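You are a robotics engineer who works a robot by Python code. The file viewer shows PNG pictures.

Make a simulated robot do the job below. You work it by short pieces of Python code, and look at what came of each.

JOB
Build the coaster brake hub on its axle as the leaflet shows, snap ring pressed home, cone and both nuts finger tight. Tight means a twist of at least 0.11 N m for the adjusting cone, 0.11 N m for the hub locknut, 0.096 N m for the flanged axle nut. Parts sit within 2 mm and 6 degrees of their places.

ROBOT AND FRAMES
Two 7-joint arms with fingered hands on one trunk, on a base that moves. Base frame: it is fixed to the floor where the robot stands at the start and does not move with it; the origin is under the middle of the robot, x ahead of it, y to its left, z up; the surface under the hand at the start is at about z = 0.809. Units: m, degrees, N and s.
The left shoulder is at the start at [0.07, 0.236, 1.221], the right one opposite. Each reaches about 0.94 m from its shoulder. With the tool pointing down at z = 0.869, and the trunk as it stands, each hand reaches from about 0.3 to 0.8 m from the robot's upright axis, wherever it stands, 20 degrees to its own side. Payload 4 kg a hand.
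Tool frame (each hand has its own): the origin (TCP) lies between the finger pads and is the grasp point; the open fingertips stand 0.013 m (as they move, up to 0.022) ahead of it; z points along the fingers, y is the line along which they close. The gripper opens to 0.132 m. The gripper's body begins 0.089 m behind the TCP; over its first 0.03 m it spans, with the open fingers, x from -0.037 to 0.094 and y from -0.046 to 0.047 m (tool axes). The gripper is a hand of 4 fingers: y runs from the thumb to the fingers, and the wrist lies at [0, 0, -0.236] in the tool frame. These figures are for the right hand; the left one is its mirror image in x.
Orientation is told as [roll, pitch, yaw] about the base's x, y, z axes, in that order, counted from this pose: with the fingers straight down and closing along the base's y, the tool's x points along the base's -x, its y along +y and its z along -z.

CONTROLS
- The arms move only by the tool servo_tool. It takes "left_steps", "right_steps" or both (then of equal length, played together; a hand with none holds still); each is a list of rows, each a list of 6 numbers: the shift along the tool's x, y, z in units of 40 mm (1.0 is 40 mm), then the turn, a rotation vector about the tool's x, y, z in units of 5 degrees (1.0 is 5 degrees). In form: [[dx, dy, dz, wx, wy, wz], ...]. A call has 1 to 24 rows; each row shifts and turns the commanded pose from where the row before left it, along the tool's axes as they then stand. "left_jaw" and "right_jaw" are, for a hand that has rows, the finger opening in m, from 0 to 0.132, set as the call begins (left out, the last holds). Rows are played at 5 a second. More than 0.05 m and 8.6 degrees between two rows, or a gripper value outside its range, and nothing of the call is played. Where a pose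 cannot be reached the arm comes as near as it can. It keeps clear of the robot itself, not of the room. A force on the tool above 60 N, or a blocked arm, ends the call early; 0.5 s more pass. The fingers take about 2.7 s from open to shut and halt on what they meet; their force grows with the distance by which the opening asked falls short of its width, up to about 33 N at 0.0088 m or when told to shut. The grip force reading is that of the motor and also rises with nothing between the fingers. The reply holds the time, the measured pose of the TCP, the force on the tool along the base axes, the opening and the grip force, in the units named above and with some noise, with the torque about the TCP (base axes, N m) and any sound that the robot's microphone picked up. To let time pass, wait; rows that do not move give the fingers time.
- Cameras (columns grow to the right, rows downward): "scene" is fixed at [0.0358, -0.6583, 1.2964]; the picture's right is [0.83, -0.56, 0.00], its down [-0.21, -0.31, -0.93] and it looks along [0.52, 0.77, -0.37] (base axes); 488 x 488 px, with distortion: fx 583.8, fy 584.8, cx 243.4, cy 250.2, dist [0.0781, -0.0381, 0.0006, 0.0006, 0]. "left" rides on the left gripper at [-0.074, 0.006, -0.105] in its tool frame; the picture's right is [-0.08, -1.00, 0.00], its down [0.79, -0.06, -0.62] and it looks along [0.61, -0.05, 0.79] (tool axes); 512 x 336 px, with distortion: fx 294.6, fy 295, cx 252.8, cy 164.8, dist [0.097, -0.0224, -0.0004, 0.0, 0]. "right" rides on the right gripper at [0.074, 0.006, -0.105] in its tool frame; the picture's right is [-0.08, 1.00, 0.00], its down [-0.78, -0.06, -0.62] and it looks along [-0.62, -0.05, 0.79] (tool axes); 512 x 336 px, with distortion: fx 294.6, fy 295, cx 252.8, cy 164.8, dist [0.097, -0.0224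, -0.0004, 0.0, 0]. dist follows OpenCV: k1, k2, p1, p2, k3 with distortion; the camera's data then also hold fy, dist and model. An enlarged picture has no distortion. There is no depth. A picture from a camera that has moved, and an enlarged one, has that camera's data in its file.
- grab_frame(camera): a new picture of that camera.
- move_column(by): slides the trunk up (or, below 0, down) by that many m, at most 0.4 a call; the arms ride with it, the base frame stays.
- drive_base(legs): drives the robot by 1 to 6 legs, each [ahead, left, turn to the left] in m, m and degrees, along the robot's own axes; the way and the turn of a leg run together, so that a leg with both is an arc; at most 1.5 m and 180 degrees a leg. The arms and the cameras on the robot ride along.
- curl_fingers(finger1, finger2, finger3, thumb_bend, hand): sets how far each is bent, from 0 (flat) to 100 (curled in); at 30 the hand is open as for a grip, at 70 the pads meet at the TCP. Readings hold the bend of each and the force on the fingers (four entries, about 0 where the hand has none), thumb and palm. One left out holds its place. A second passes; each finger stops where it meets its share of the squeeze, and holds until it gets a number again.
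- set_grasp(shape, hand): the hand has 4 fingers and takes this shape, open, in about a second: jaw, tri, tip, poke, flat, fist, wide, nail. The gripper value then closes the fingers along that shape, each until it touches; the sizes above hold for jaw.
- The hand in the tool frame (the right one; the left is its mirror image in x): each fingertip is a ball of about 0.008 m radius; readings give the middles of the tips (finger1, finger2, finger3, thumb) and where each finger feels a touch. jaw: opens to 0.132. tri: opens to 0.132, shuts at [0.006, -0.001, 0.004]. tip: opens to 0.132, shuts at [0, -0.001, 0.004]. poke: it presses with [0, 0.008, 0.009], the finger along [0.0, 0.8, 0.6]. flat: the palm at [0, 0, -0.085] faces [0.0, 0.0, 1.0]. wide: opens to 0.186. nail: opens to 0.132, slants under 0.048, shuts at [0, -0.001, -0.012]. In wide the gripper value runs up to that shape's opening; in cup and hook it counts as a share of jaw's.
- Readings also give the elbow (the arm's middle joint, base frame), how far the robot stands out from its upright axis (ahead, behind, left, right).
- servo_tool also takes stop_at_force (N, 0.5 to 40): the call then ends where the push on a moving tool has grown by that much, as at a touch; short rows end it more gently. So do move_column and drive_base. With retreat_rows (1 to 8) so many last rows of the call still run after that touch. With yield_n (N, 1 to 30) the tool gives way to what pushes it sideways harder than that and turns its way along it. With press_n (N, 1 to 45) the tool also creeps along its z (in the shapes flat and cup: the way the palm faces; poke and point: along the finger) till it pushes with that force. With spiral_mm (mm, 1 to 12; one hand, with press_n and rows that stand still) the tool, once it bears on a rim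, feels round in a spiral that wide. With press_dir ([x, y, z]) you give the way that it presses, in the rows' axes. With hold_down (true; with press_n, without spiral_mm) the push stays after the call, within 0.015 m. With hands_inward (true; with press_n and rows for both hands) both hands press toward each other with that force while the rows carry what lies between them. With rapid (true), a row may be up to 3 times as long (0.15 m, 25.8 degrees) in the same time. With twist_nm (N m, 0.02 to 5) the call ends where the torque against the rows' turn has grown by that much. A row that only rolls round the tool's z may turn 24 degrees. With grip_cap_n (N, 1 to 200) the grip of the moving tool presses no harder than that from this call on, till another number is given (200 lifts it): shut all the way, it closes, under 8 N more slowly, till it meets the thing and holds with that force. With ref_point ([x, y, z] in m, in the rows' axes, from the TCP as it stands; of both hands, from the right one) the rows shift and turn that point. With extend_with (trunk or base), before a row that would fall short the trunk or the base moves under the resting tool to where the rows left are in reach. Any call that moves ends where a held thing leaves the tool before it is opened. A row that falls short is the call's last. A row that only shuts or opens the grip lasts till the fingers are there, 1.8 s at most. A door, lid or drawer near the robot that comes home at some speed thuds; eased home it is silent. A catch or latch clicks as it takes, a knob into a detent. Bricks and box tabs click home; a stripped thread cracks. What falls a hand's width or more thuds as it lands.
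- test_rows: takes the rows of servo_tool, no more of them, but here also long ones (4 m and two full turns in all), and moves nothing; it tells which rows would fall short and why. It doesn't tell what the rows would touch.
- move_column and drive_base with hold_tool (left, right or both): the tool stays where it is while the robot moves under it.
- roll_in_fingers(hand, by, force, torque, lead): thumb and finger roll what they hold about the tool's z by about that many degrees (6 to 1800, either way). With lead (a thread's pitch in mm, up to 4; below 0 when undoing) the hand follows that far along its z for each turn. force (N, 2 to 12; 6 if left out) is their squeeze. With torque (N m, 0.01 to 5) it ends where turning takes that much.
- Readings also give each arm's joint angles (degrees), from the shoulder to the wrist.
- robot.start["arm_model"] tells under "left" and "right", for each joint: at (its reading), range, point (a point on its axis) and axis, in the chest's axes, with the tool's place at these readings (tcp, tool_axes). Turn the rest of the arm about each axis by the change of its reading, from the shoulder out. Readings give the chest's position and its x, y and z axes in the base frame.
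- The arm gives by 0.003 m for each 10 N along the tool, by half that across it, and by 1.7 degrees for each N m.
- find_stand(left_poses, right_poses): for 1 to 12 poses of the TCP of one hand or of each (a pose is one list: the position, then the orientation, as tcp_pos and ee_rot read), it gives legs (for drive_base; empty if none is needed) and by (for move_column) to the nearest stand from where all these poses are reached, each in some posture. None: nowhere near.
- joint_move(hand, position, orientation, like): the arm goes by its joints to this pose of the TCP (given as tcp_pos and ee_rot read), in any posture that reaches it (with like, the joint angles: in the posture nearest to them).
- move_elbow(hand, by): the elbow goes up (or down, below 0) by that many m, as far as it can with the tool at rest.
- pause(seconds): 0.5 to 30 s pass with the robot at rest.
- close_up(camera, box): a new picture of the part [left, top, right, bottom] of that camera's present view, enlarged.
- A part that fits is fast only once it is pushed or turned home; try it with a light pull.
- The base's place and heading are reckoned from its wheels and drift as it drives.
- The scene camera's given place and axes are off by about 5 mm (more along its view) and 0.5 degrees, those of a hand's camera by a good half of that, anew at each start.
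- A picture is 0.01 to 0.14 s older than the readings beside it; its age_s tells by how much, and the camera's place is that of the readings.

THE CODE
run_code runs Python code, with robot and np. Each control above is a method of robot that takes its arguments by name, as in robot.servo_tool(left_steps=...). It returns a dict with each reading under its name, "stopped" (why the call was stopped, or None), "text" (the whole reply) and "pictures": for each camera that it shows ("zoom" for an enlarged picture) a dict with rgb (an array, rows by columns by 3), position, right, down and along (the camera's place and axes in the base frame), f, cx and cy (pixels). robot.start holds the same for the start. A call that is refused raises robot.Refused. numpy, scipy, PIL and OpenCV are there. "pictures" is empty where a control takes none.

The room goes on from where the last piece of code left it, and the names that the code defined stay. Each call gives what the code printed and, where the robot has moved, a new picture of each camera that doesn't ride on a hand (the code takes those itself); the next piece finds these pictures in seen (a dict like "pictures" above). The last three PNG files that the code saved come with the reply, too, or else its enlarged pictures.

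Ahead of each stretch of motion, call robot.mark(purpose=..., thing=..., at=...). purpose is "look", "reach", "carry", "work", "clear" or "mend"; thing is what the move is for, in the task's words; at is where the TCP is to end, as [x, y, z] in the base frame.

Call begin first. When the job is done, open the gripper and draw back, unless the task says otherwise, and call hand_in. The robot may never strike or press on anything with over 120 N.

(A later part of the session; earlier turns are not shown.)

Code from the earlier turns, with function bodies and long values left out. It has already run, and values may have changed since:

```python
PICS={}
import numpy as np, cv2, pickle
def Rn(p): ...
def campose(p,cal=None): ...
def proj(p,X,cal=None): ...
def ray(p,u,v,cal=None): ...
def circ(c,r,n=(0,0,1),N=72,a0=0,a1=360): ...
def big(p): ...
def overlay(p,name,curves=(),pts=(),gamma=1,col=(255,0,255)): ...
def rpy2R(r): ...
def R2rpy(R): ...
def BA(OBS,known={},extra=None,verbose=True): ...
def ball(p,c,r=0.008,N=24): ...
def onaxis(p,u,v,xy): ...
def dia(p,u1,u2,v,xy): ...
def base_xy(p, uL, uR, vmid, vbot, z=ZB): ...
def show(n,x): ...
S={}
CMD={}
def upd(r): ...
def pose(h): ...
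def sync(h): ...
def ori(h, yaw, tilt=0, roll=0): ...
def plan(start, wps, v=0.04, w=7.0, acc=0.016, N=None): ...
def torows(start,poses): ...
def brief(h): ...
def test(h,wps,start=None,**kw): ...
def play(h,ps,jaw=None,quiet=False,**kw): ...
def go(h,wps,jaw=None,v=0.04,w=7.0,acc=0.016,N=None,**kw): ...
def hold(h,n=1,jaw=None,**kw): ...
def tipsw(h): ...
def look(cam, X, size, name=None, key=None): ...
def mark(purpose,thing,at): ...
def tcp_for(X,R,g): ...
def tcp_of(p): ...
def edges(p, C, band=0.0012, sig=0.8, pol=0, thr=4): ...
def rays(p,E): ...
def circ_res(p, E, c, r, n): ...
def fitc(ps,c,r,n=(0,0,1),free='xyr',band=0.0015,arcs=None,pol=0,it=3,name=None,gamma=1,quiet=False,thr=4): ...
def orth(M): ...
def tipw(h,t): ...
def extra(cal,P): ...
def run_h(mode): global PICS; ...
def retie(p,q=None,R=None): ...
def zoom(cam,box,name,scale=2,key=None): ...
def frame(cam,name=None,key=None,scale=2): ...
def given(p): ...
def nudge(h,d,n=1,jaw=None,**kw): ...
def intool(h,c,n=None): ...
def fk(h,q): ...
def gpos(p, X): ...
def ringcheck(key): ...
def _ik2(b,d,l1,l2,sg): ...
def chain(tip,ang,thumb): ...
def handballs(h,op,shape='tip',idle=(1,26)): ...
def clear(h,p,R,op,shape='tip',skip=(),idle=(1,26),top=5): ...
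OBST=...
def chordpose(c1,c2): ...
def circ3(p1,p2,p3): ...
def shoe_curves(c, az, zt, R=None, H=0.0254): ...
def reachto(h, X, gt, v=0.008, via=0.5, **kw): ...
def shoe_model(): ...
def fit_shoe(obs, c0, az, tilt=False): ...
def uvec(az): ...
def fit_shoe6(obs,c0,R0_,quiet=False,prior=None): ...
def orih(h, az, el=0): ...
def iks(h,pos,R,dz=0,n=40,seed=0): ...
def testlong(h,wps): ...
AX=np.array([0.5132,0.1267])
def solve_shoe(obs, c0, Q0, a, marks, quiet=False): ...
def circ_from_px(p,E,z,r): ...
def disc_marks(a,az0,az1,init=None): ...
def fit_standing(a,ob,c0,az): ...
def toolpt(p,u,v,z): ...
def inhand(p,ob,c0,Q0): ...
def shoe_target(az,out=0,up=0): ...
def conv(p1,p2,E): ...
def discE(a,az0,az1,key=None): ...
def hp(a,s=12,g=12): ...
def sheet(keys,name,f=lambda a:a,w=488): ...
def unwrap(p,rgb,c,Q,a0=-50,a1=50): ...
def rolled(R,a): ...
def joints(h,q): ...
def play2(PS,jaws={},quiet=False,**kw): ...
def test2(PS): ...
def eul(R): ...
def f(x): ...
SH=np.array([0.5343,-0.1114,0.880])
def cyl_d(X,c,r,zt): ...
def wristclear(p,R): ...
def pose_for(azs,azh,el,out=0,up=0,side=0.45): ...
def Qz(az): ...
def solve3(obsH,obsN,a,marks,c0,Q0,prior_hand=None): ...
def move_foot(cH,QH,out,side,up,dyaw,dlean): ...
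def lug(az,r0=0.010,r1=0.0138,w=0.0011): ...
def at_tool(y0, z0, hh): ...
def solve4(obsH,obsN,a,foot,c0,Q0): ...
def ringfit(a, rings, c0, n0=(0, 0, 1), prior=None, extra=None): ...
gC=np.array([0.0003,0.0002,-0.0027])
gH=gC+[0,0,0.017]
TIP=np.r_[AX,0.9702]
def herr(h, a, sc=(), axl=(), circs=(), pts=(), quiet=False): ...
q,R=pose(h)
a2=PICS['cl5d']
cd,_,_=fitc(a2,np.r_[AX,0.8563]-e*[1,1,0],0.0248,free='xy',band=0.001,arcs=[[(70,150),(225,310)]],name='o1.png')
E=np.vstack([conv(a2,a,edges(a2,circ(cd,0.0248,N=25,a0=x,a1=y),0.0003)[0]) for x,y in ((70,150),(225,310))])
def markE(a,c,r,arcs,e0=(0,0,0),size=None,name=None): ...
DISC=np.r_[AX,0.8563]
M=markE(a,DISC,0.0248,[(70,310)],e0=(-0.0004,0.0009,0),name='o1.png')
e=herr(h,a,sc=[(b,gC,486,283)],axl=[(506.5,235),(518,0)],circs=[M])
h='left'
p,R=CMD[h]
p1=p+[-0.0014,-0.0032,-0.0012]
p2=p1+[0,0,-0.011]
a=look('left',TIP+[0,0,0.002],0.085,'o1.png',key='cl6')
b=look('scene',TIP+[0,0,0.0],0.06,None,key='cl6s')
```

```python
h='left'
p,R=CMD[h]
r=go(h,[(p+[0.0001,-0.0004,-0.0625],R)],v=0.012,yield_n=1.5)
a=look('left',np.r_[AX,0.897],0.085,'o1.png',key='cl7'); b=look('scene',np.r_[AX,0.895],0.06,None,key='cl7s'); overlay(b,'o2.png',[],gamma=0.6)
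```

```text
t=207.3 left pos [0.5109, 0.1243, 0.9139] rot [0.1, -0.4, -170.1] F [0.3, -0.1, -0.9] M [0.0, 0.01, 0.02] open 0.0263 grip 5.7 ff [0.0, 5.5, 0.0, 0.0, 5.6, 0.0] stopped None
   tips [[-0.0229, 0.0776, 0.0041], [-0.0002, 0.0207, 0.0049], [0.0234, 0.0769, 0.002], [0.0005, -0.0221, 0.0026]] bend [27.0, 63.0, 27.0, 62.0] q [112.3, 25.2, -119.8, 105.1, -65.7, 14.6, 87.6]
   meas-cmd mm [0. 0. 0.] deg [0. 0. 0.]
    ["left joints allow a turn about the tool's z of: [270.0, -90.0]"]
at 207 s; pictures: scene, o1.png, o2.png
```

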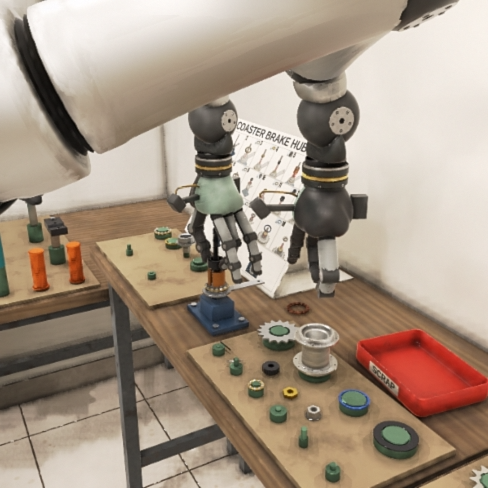

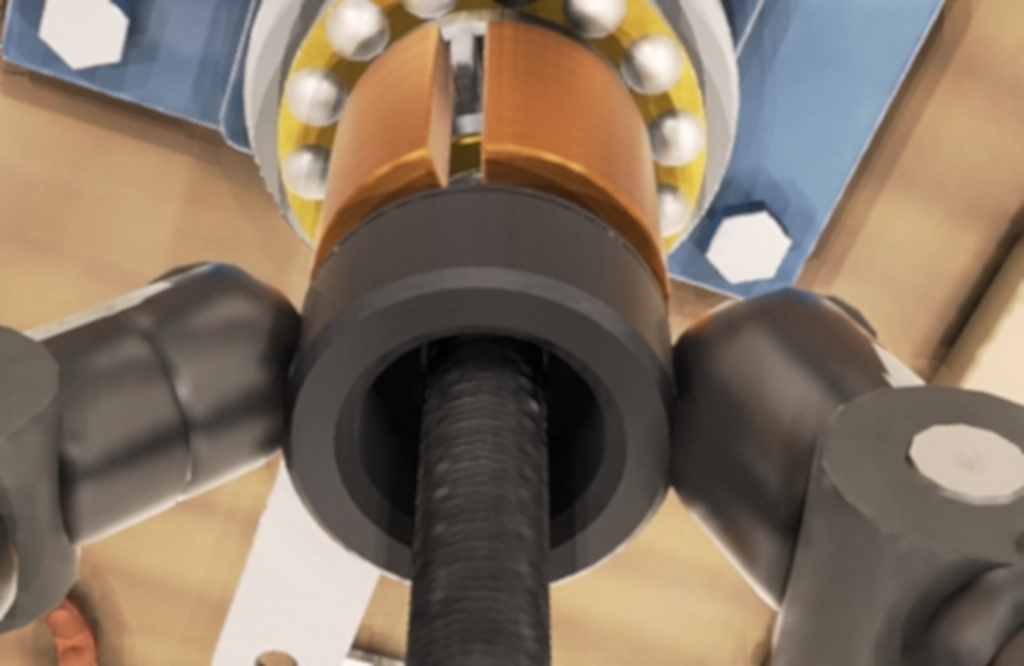

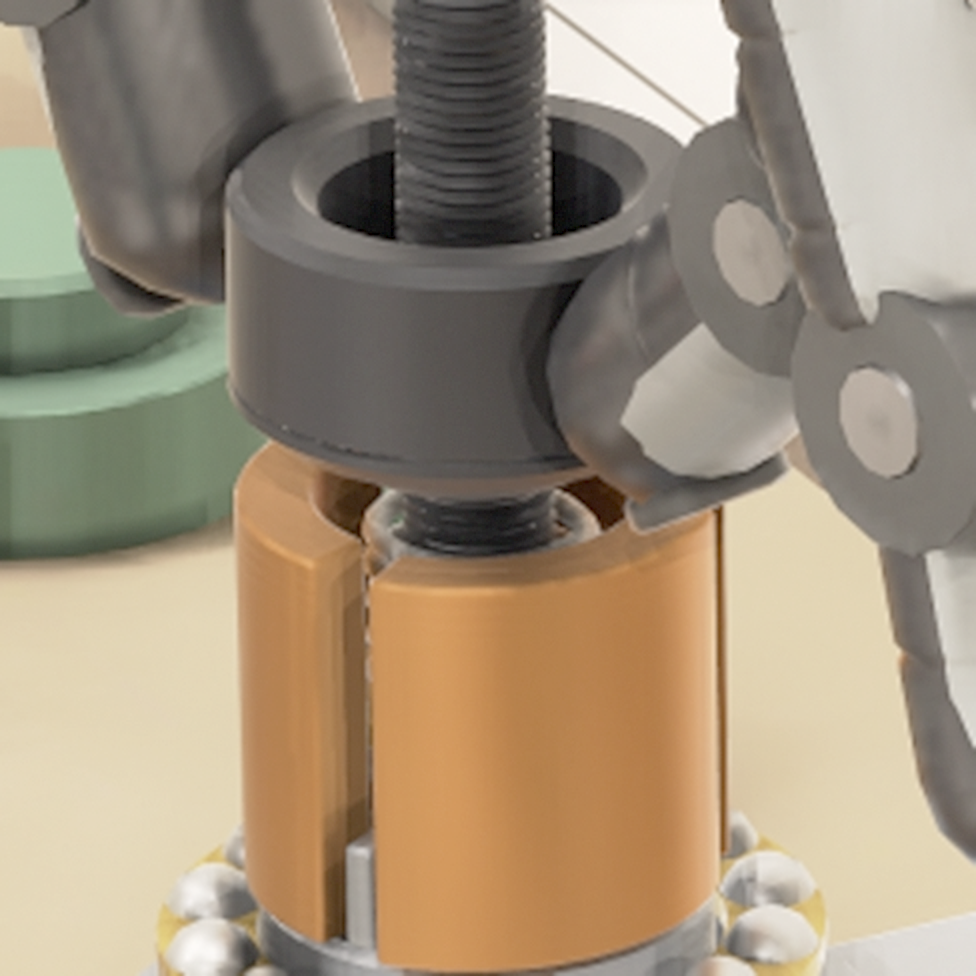

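```python
h='left'
b=PICS['cl7s']; zt=onaxis(b,470,178,AX)[2]; print(zt, 'spring top',onaxis(b,480,532,AX)[2])
p,R=CMD[h]; dz=zt-0.9103
r=go(h,[(p+[0,0,-dz],R)],v=0.002,stop_at_force=2.0)
a=look('left',np.r_[AX,0.895],0.085,'o1.png',key='cl8'); b=look('scene',np.r_[AX,0.895],0.06,None,key='cl8s'); overlay(b,'o2.png',[circ(np.r_[AX,0.909],0.01375)],gamma=0.6)
```

```text
0.9152601308437677 spring top 0.8916006547758357
t=208.2 left pos [0.5111, 0.1259, 0.9088] rot [0.1, -0.4, -170.1] F [0.6, -0.7, -1.0] M [0.02, -0.02, -0.01] open 0.0263 grip 6.0 ff [0.1, 5.5, 0.0, 0.0, 5.5, 0.0] stopped None
   tips [[-0.0229, 0.0776, 0.0041], [-0.0002, 0.0207, 0.0049], [0.0234, 0.0769, 0.002], [0.0005, -0.0221, 0.0026]] bend [27.0, 63.0, 27.0, 62.0] q [111.7, 25.2, -119.9, 104.9, -65.4, 14.1, 87.5]
   meas-cmd mm [ 0.2  1.6 -0.1] deg [0. 0. 0.]
    ["left joints allow a turn about the tool's z of: [270.0, -90.0]"]
at 208 s; pictures: scene, o1.png, o2.png
```

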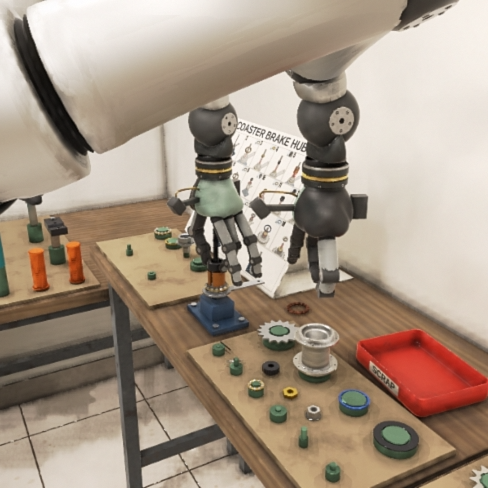

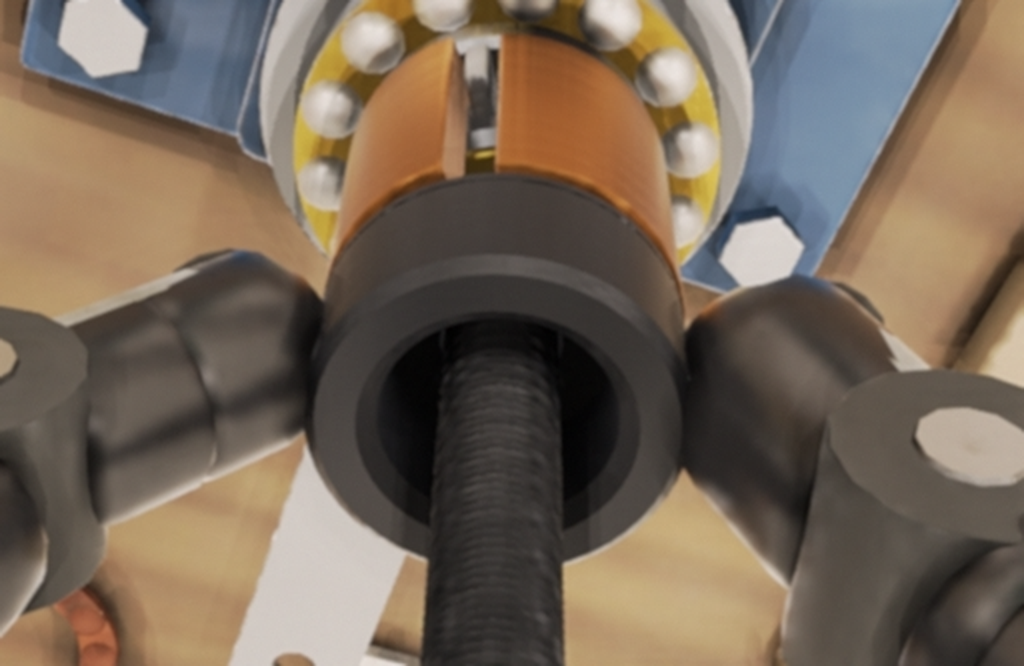

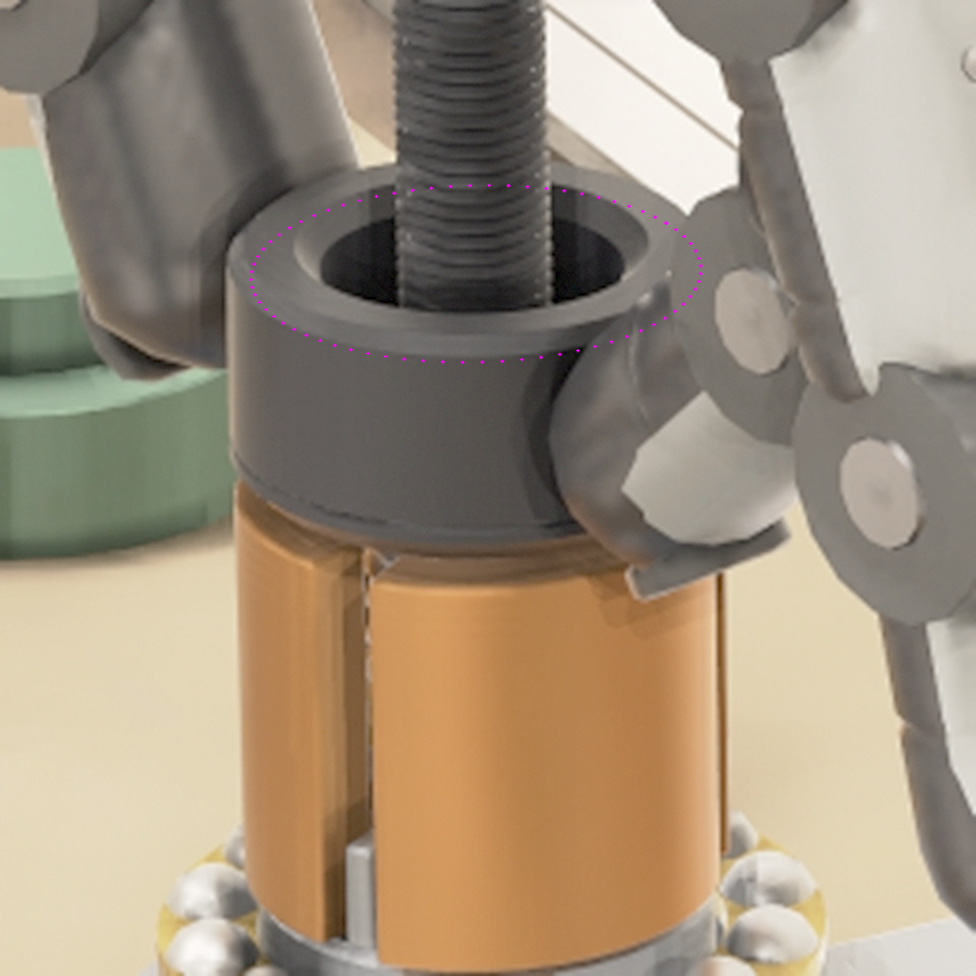

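```python
h='left'
p,R=CMD[h]
r=play(h,[(p+[0,0,-0.0009],R),(p+[0,0,-0.0018],R),(p+[0,0,-0.0018],R),(p+[0,0,-0.0018],R)],stop_at_force=2.0)
print(r.get('left_mean force'))
b=look('scene',np.r_[AX,0.895],0.06,None,key='cl9s'); overlay(b,'o2.png',[circ(np.r_[AX,0.909],0.01375)],gamma=0.6)
```

```text
t=209.1 left pos [0.5109, 0.1257, 0.9083] rot [0.1, -0.4, -170.1] F [0.3, 0.1, 1.4] M [0.05, -0.05, -0.04] open 0.0263 grip 6.1 ff [0.0, 5.5, 0.1, 0.0, 5.7, 0.1] stopped None
   tips [[-0.0229, 0.0776, 0.0041], [-0.0002, 0.0207, 0.0049], [0.0234, 0.0769, 0.002], [0.0005, -0.0221, 0.0026]] bend [27.0, 63.0, 27.0, 62.0] q [111.6, 25.2, -119.9, 104.9, -65.4, 14.0, 87.5]
   meas-cmd mm [0.  1.4 1.2] deg [0. 0. 0.]
    ["left joints allow a turn about the tool's z of: [270.0, -90.0]"]
[0.39, 0.16, 0.72]
at 209 s; pictures: scene, o2.png
```

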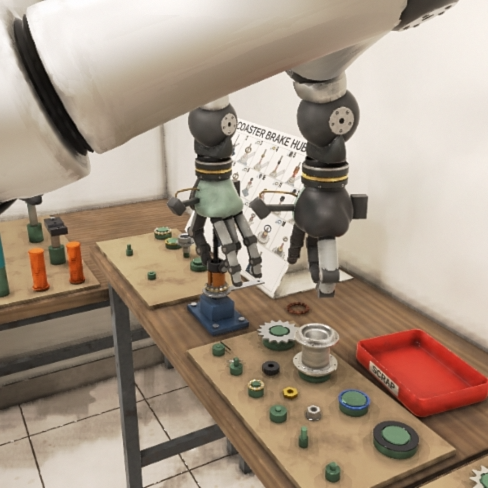

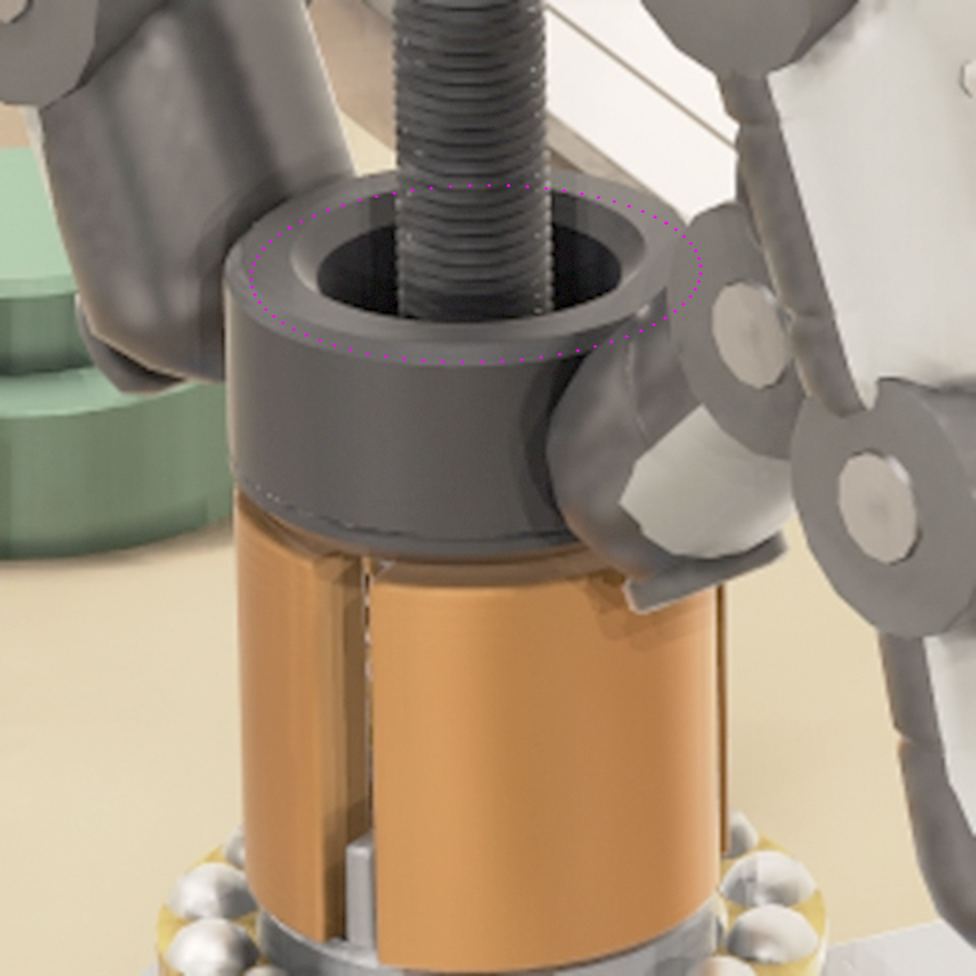

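```python
h='left'
p,R=CMD[h]
mark('clear','clutch',p+[0,0,0.085])
r=play(h,[(p+[0,0,0.0008],R),(p+[0,0,0.002],R)],jaw=0.044)
b=look('scene',np.r_[AX,0.895],0.07,None,key='cl10s'); overlay(b,'o2.png',[circ(np.r_[AX,0.9098],0.01375)],gamma=0.6)
a=look('right',SH-[0,0,0.02],0.14,None,key='sh1')
cS,rS,_=fitc(a,SH-[0,0,0.006],0.032,free='xy',band=0.003,arcs=[[(0,360)]],name='o1.png')
```

```text
t=211.0 left pos [0.5113, 0.1256, 0.9088] rot [0.1, -0.4, -170.1] F [0.0, 0.3, -0.3] M [0.01, 0.02, -0.01] open 0.043 grip 0.1 ff [0.0, 0.0, 0.0, 0.0, 0.2, 0.0] stopped None
   tips [[-0.022, 0.1017, -0.0121], [-0.0004, 0.0304, 0.0056], [0.0228, 0.0994, -0.0091], [-0.0004, -0.0306, 0.0043]] bend [2.0, 57.0, 4.0, 57.0] q [111.7, 25.2, -119.9, 104.9, -65.4, 14.1, 87.4]
   meas-cmd mm [ 0.4  1.3 -0.3] deg [0. 0. 0.]
    ["left joints allow a turn about the tool's z of: [270.0, -90.0]"]
circle [ 0.5345 -0.1126  0.874 ] dia 64.00 n [0. 0. 1.] pts 119 inl 63 med 0.14
at 211 s; pictures: scene, o2.png, o1.png
```

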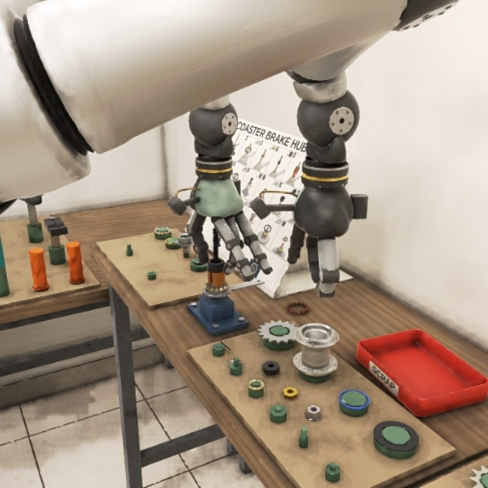

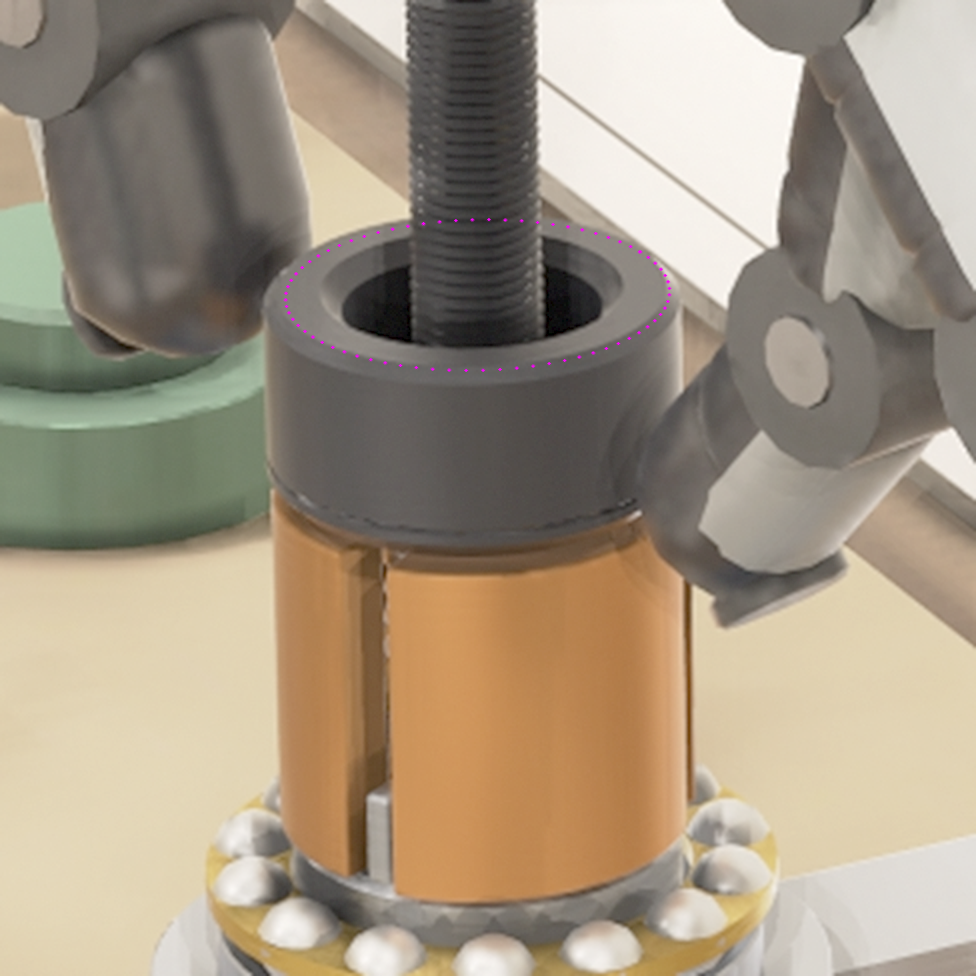

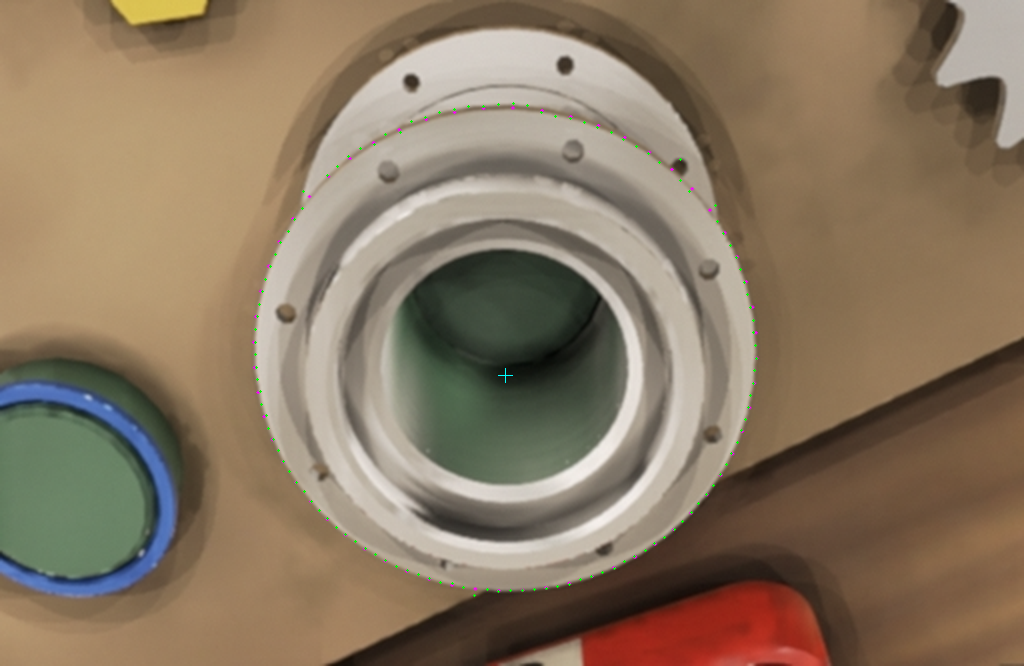

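```python
OBST.pop('clutch',None); OBST['stack']=(AX[0],AX[1],0.0152,0.910)
B2=np.array([0.608,0.525,0.8253])
for yaw in (100,120,135,150,165):
    Rg=ori('left',yaw); print(yaw,clear('left',tcp_for(B2,Rg,[0,-0.002,-0.0053]),Rg,0.046,'nail',skip=('b2',),top=3))
Rg=ori('left',135); hov=tcp_for(B2,Rg,[0,-0.002,-0.0053])+[0,0,0.035]
p,R=CMD['left']
WL=[(p+[0,0,0.092],R,0.012),(np.array([0.525,0.22,1.02]),ori('left',180),0.05),(np.array([0.58,0.45,0.95]),ori('left',145),0.06),(hov+[0,-0.003,0.03],Rg,0.015),(hov,Rg)]
PLs=plan(CMD['left'],WL,v=0.042); print(len(PLs),[clear('left',*x,0.044,'tip',top=1)[0] for x in PLs])
qr,Rr_=pose('right'); pr_,Rrc=CMD['right']
tr=tcp_for(np.r_[cS[:2],0.8722],Rr_,[0,0,0.0045])+(pr_-qr)
PRs=plan(CMD['right'],[(np.r_[tr[:2],0.92],Rrc,0.005),(tr,Rrc)],v=0.014)
PRs=[CMD['right']]*(len(PLs)-len(PRs)-2)+PRs
test2({'left':PLs,'right':PRs})
```

```text
100 [('board', np.float64(-2.5), 'idle26'), ('clpeg', np.float64(9.9), 'idle1'), ('leaf', np.float64(10.3), 'th')]
120 [('board', np.float64(-2.5), 'idle26'), ('clpeg', np.float64(15.6), 'idle1'), ('clpin', np.float64(17.1), 'idle1')]
135 [('board', np.float64(-2.5), 'idle26'), ('spacer', np.float64(2.0), 'idle26'), ('clpeg', np.float64(7.9), 'idle1')]
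150 [('spacer', np.float64(-8.2), 'idle26'), ('board', np.float64(-2.5), 'idle26'), ('driver', np.float64(12.5), 'idle1')]
165 [('spacer', np.float64(-8.2), 'idle26'), ('board', np.float64(-2.5), 'idle26'), ('driver', np.float64(4.5), 'idle1')]
19 [('stack', np.float64(5.8), 'th'), ('axle', np.float64(14.9), 'th'), ('axle', np.float64(15.1), 'th'), ('axle', np.float64(23.4), 'th'), ('axle', np.float64(24.4), 'f2'), ('axle', np.float64(25.7), 'f2'), ('axle', np.float64(32.6), 'idle26'), ('axle', np.float64(40.9), 'idle26'), ('axle', np.float64(57.9), 'idle1'), ('axle', np.float64(81.4), 'idle1'), ('drivertop', np.float64(107.8), 'th'), ('drivertop', np.float64(97.6), 'th'), ('drivertop', np.float64(86.6), 'f2'), ('drivertop', np.float64(69.0), 'idle26'), ('drivertop', np.float64(49.7), 'idle26'), ('drivertop', np.float64(45.2), 'idle26'), ('b2', np.float64(38.0), 'th'), ('b2', np.float64(21.4), 'th'), ('b2', np.float64(12.8), 'th')]
every row is in reach
left fingertips at the last pose, as now bent (base frame): [[0.519, 0.469, 0.867], [0.586, 0.503, 0.851], [0.553, 0.438, 0.864], [0.629, 0.546, 0.852]]
right fingertips at the last pose, as now bent (base frame): [[0.562, -0.018, 0.882], [0.544, -0.095, 0.887], [0.606, -0.034, 0.889], [0.523, -0.131, 0.889]]
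at 211 s; pictures: scene
```

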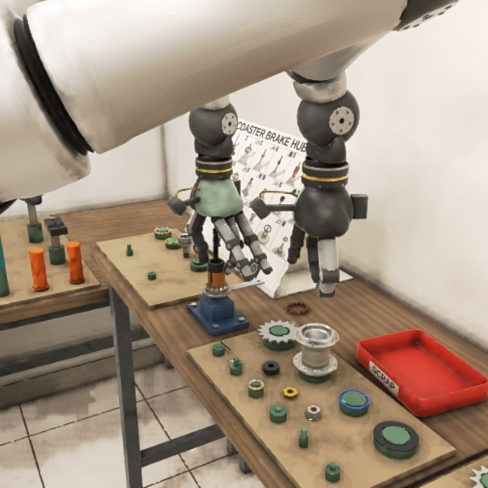

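```python
Rg=ori('left',122); hov=tcp_for(B2,Rg,[0,-0.002,-0.0053])+[0,0,0.035]
WL=[(p+[0,0,0.092],R,0.012),(np.array([0.525,0.22,1.02]),ori('left',177),0.05),(np.array([0.58,0.45,0.95]),ori('left',134),0.06),(hov+[0,-0.003,0.03],Rg,0.015),(hov,Rg)]
PLs=plan(CMD['left'],WL,v=0.042)
PRs=plan(CMD['right'],[(np.r_[tr[:2],0.92],Rrc,0.005),(tr,Rrc)],v=0.012)
PRs=[CMD['right']]*(len(PLs)-len(PRs))+PRs
mark('reach','hub shell',tr)
upd(robot.set_grasp(shape='jaw',hand='right'))
r=play2({'left':PLs,'right':PRs},{'right':0.082})
a=look('right',SH-[0,0,0.006],0.14,'o1.png',key='sh2'); b=look('scene',SH-[0,0,0.01],0.13,'o2.png',key='sh2s')
c=look('left',B2,0.085,'o3.png',key='rb1')
```

```text
t=217.2 left pos [0.6064, 0.5251, 0.8569] rot [0.2, -0.3, 121.7] F [-0.1, -0.2, 0.3] M [-0.02, -0.01, 0.01] open 0.043 grip 0.1 ff [0.0, 0.1, 0.0, 0.0, 0.0, 0.0] stopped None
   tips [[-0.022, 0.1017, -0.0121], [-0.0004, 0.0304, 0.0056], [0.0225, 0.1014, -0.0121], [-0.0004, -0.0306, 0.0043]] bend [2.0, 57.0, 1.0, 57.0] q [100.9, 45.8, -129.5, 54.0, -67.8, 24.1, -47.9]
   meas-cmd mm [0.1 1.2 1.9] deg [ 0.15  0.33 -0.3 ]
    ["left joints allow a turn about the tool's z of: [130.0, -230.0]", "right joints allow a turn about the tool's z of: [70.0, -290.0]"]
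t=217.2 right pos [0.5357, -0.1125, 0.879] rot [-0.4, 0.0, -30.0] F [0.0, -0.4, 0.1] M [0.01, -0.01, -0.01] open 0.0824 grip 0.1 ff [0.0, 0.1, 0.0, 0.0, 0.0, 0.0] stopped None
   tips [[0.023, 0.0492, 0.0057], [-0.0001, 0.0492, 0.0052], [-0.0235, 0.049, 0.0056], [-0.0002, -0.0506, 0.0039]] bend [45.0, 45.0, 45.0, 45.0] q [106.7, 21.5, -119.8, 97.4, -65.0, 12.3, 104.6]
   meas-cmd mm [ 2.  -0.6  2.6] deg [-0.35  0.2  -0.  ]
    ["left joints allow a turn about the tool's z of: [130.0, -230.0]", "right joints allow a turn about the tool's z of: [70.0, -290.0]"]
[]
at 217 s; pictures: scene, o1.png, o2.png, o3.png
```

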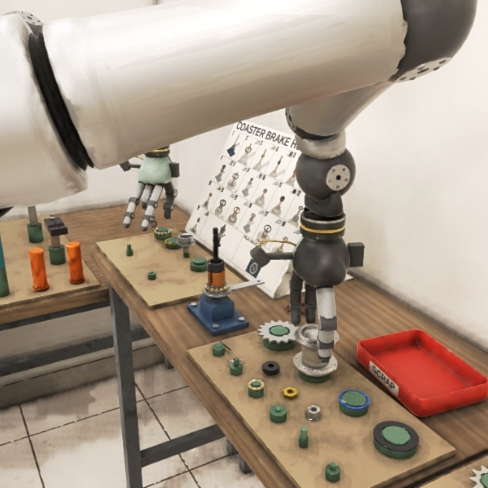

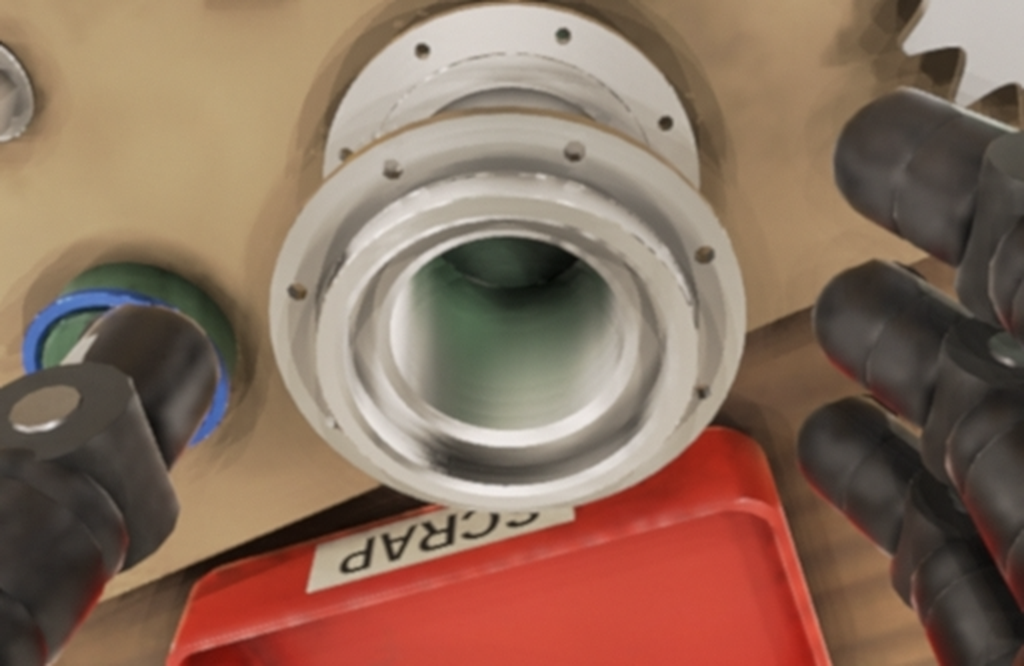

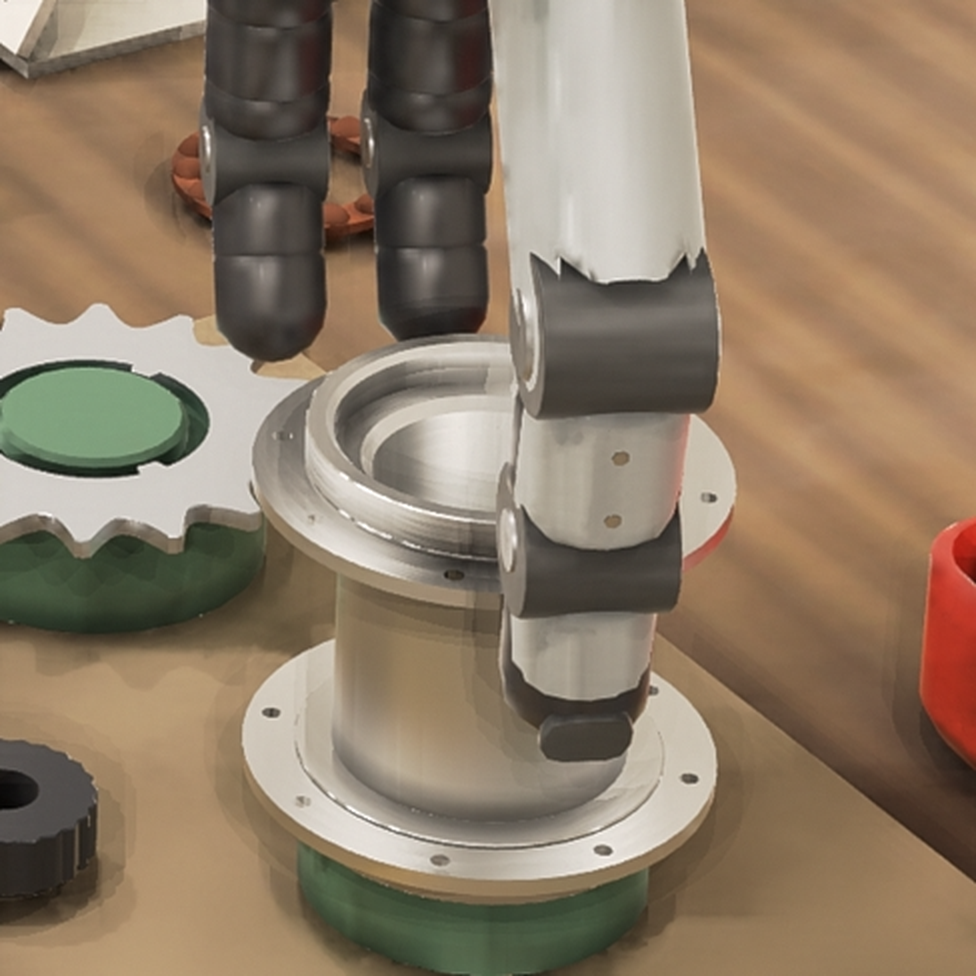

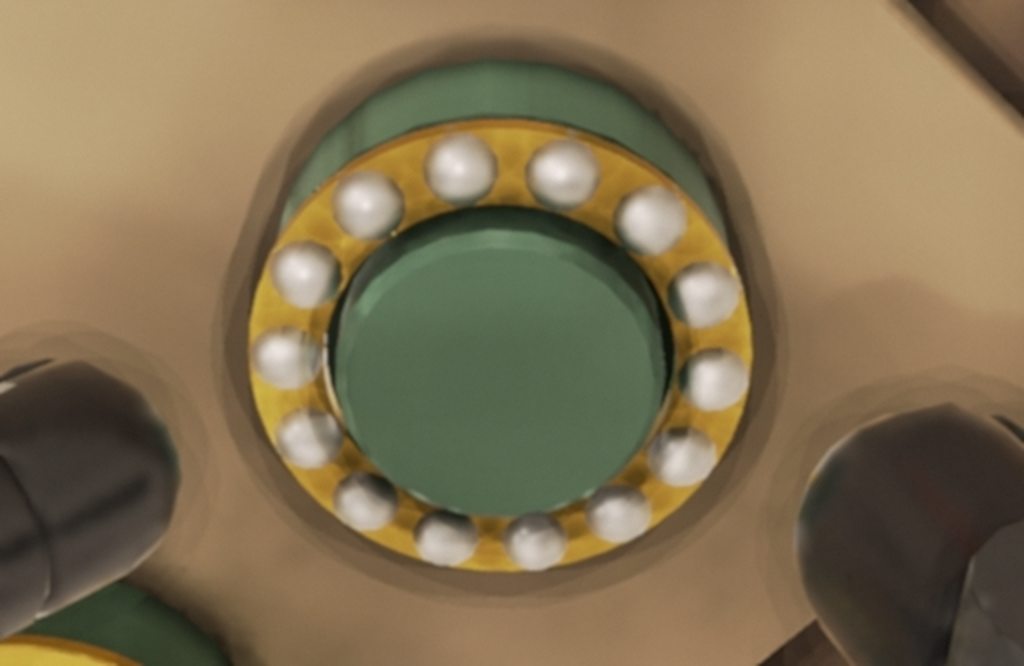

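```python
a=PICS['sh2']; h='right'
cS,rS,_=fitc(a,SH-[0,0,0.006],0.032,free='xyz',band=0.002,arcs=[[(0,360)]],name='o1.png')
print(intool(h,cS))
cS2,_,_=fitc(a,cS-[0,0,0.044],0.032,free='xyz',band=0.002,arcs=[[(100,200)]])
print(tipsw(h))
```

```text
circle [ 0.5348 -0.1126  0.8755] dia 64.00 n [0. 0. 1.] pts 119 inl 101 med 0.05
[ 0.0008 -0.0005  0.0035]
circle [ 0.535  -0.1127  0.8309] dia 64.00 n [0. 0. 1.] pts 34 inl 32 med 0.04
[[ 0.5404 -0.0584  0.873 ]
 [ 0.5604 -0.07    0.8735]
 [ 0.5805 -0.0818  0.8731]
 [ 0.5106 -0.1564  0.8755]]
at 217 s; pictures: o1.png
```

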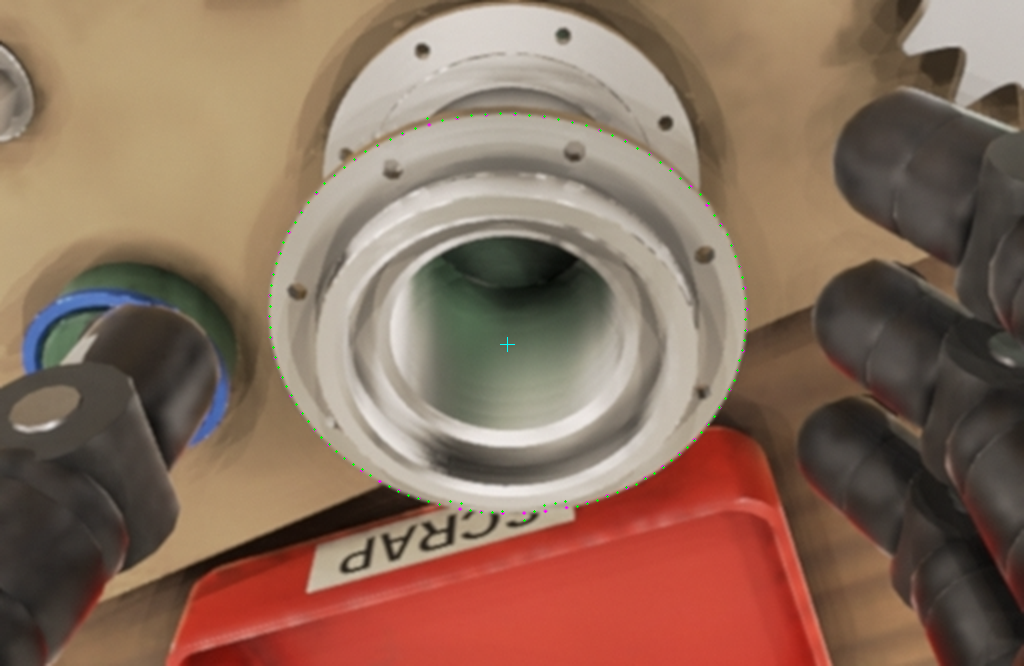

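```python
h='right'
p,R=CMD[h]; p1=p+R@[0.0006,0,0.0015]
r=play(h,[(p1,R)]*4,jaw=0.0,grip_cap_n=14); print(r.get('right_touch'))
a=look('right',SH-[0,0,0.006],0.14,'o1.png',key='sh3')
if S['right_opening']>0.05:
    mark('carry','hub shell',np.r_[AX,0.912])
    r=go(h,[(p1+[0,0,0.04],R)],v=0.012,acc=0.004,stop_at_force=12); print(r.get('right_touch'))
    q=pose(h)[0]
    a=look('right',q-[0,0,0.004],0.14,'o2.png',key='sh4'); b=look('scene',q-[0,0,0.03],0.13,'o3.png',key='sh4s')
```

```text
t=218.6 right pos [0.5341, -0.1113, 0.8748] rot [-0.4, 0.0, -30.0] F [-0.6, -0.3, -0.4] M [0.0, 0.02, 0.01] open 0.0579 grip 0.0 ff [0.0, 0.4, 0.1, 0.1, 1.5, 0.1] stopped None
   tips [[0.0232, 0.0341, 0.0062], [0.0001, 0.0394, 0.0052], [-0.0232, 0.0327, 0.0051], [0.0, -0.0411, 0.0041]] bend [54.0, 51.0, 55.0, 51.0] q [106.6, 21.5, -119.8, 97.7, -65.0, 12.1, 104.9]
   meas-cmd mm [ 0.9  0.3 -0.1] deg [-0.35  0.2  -0.  ]
    ["right joints allow a turn about the tool's z of: [70.0, -290.0]"]
[None, [0.0001, 0.0322, 0.006], None, [-0.0013, -0.032, 0.0043]]
t=221.6 right pos [0.5327, -0.1126, 0.9157] rot [-0.4, 0.0, -30.0] F [-0.8, -0.2, 0.5] M [-0.01, 0.0, 0.04] open 0.0001 grip 6.5 ff [0.1, 0.0, 0.1, 0.1, 0.1, 0.0] stopped None
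   tips [[0.0228, 0.0038, 0.0049], [-0.0003, 0.007, 0.0069], [-0.0231, 0.0044, 0.0044], [0.0005, -0.0095, 0.0036]] bend [71.0, 71.0, 71.0, 70.0] q [110.1, 22.4, -117.4, 98.9, -68.3, 15.3, 105.0]
   meas-cmd mm [-0.5 -1.   0.8] deg [-0.35  0.2  -0.  ]
    ["right joints allow a turn about the tool's z of: [70.0, -290.0]"]
None
at 222 s; pictures: scene, o1.png, o2.png, o3.png
```

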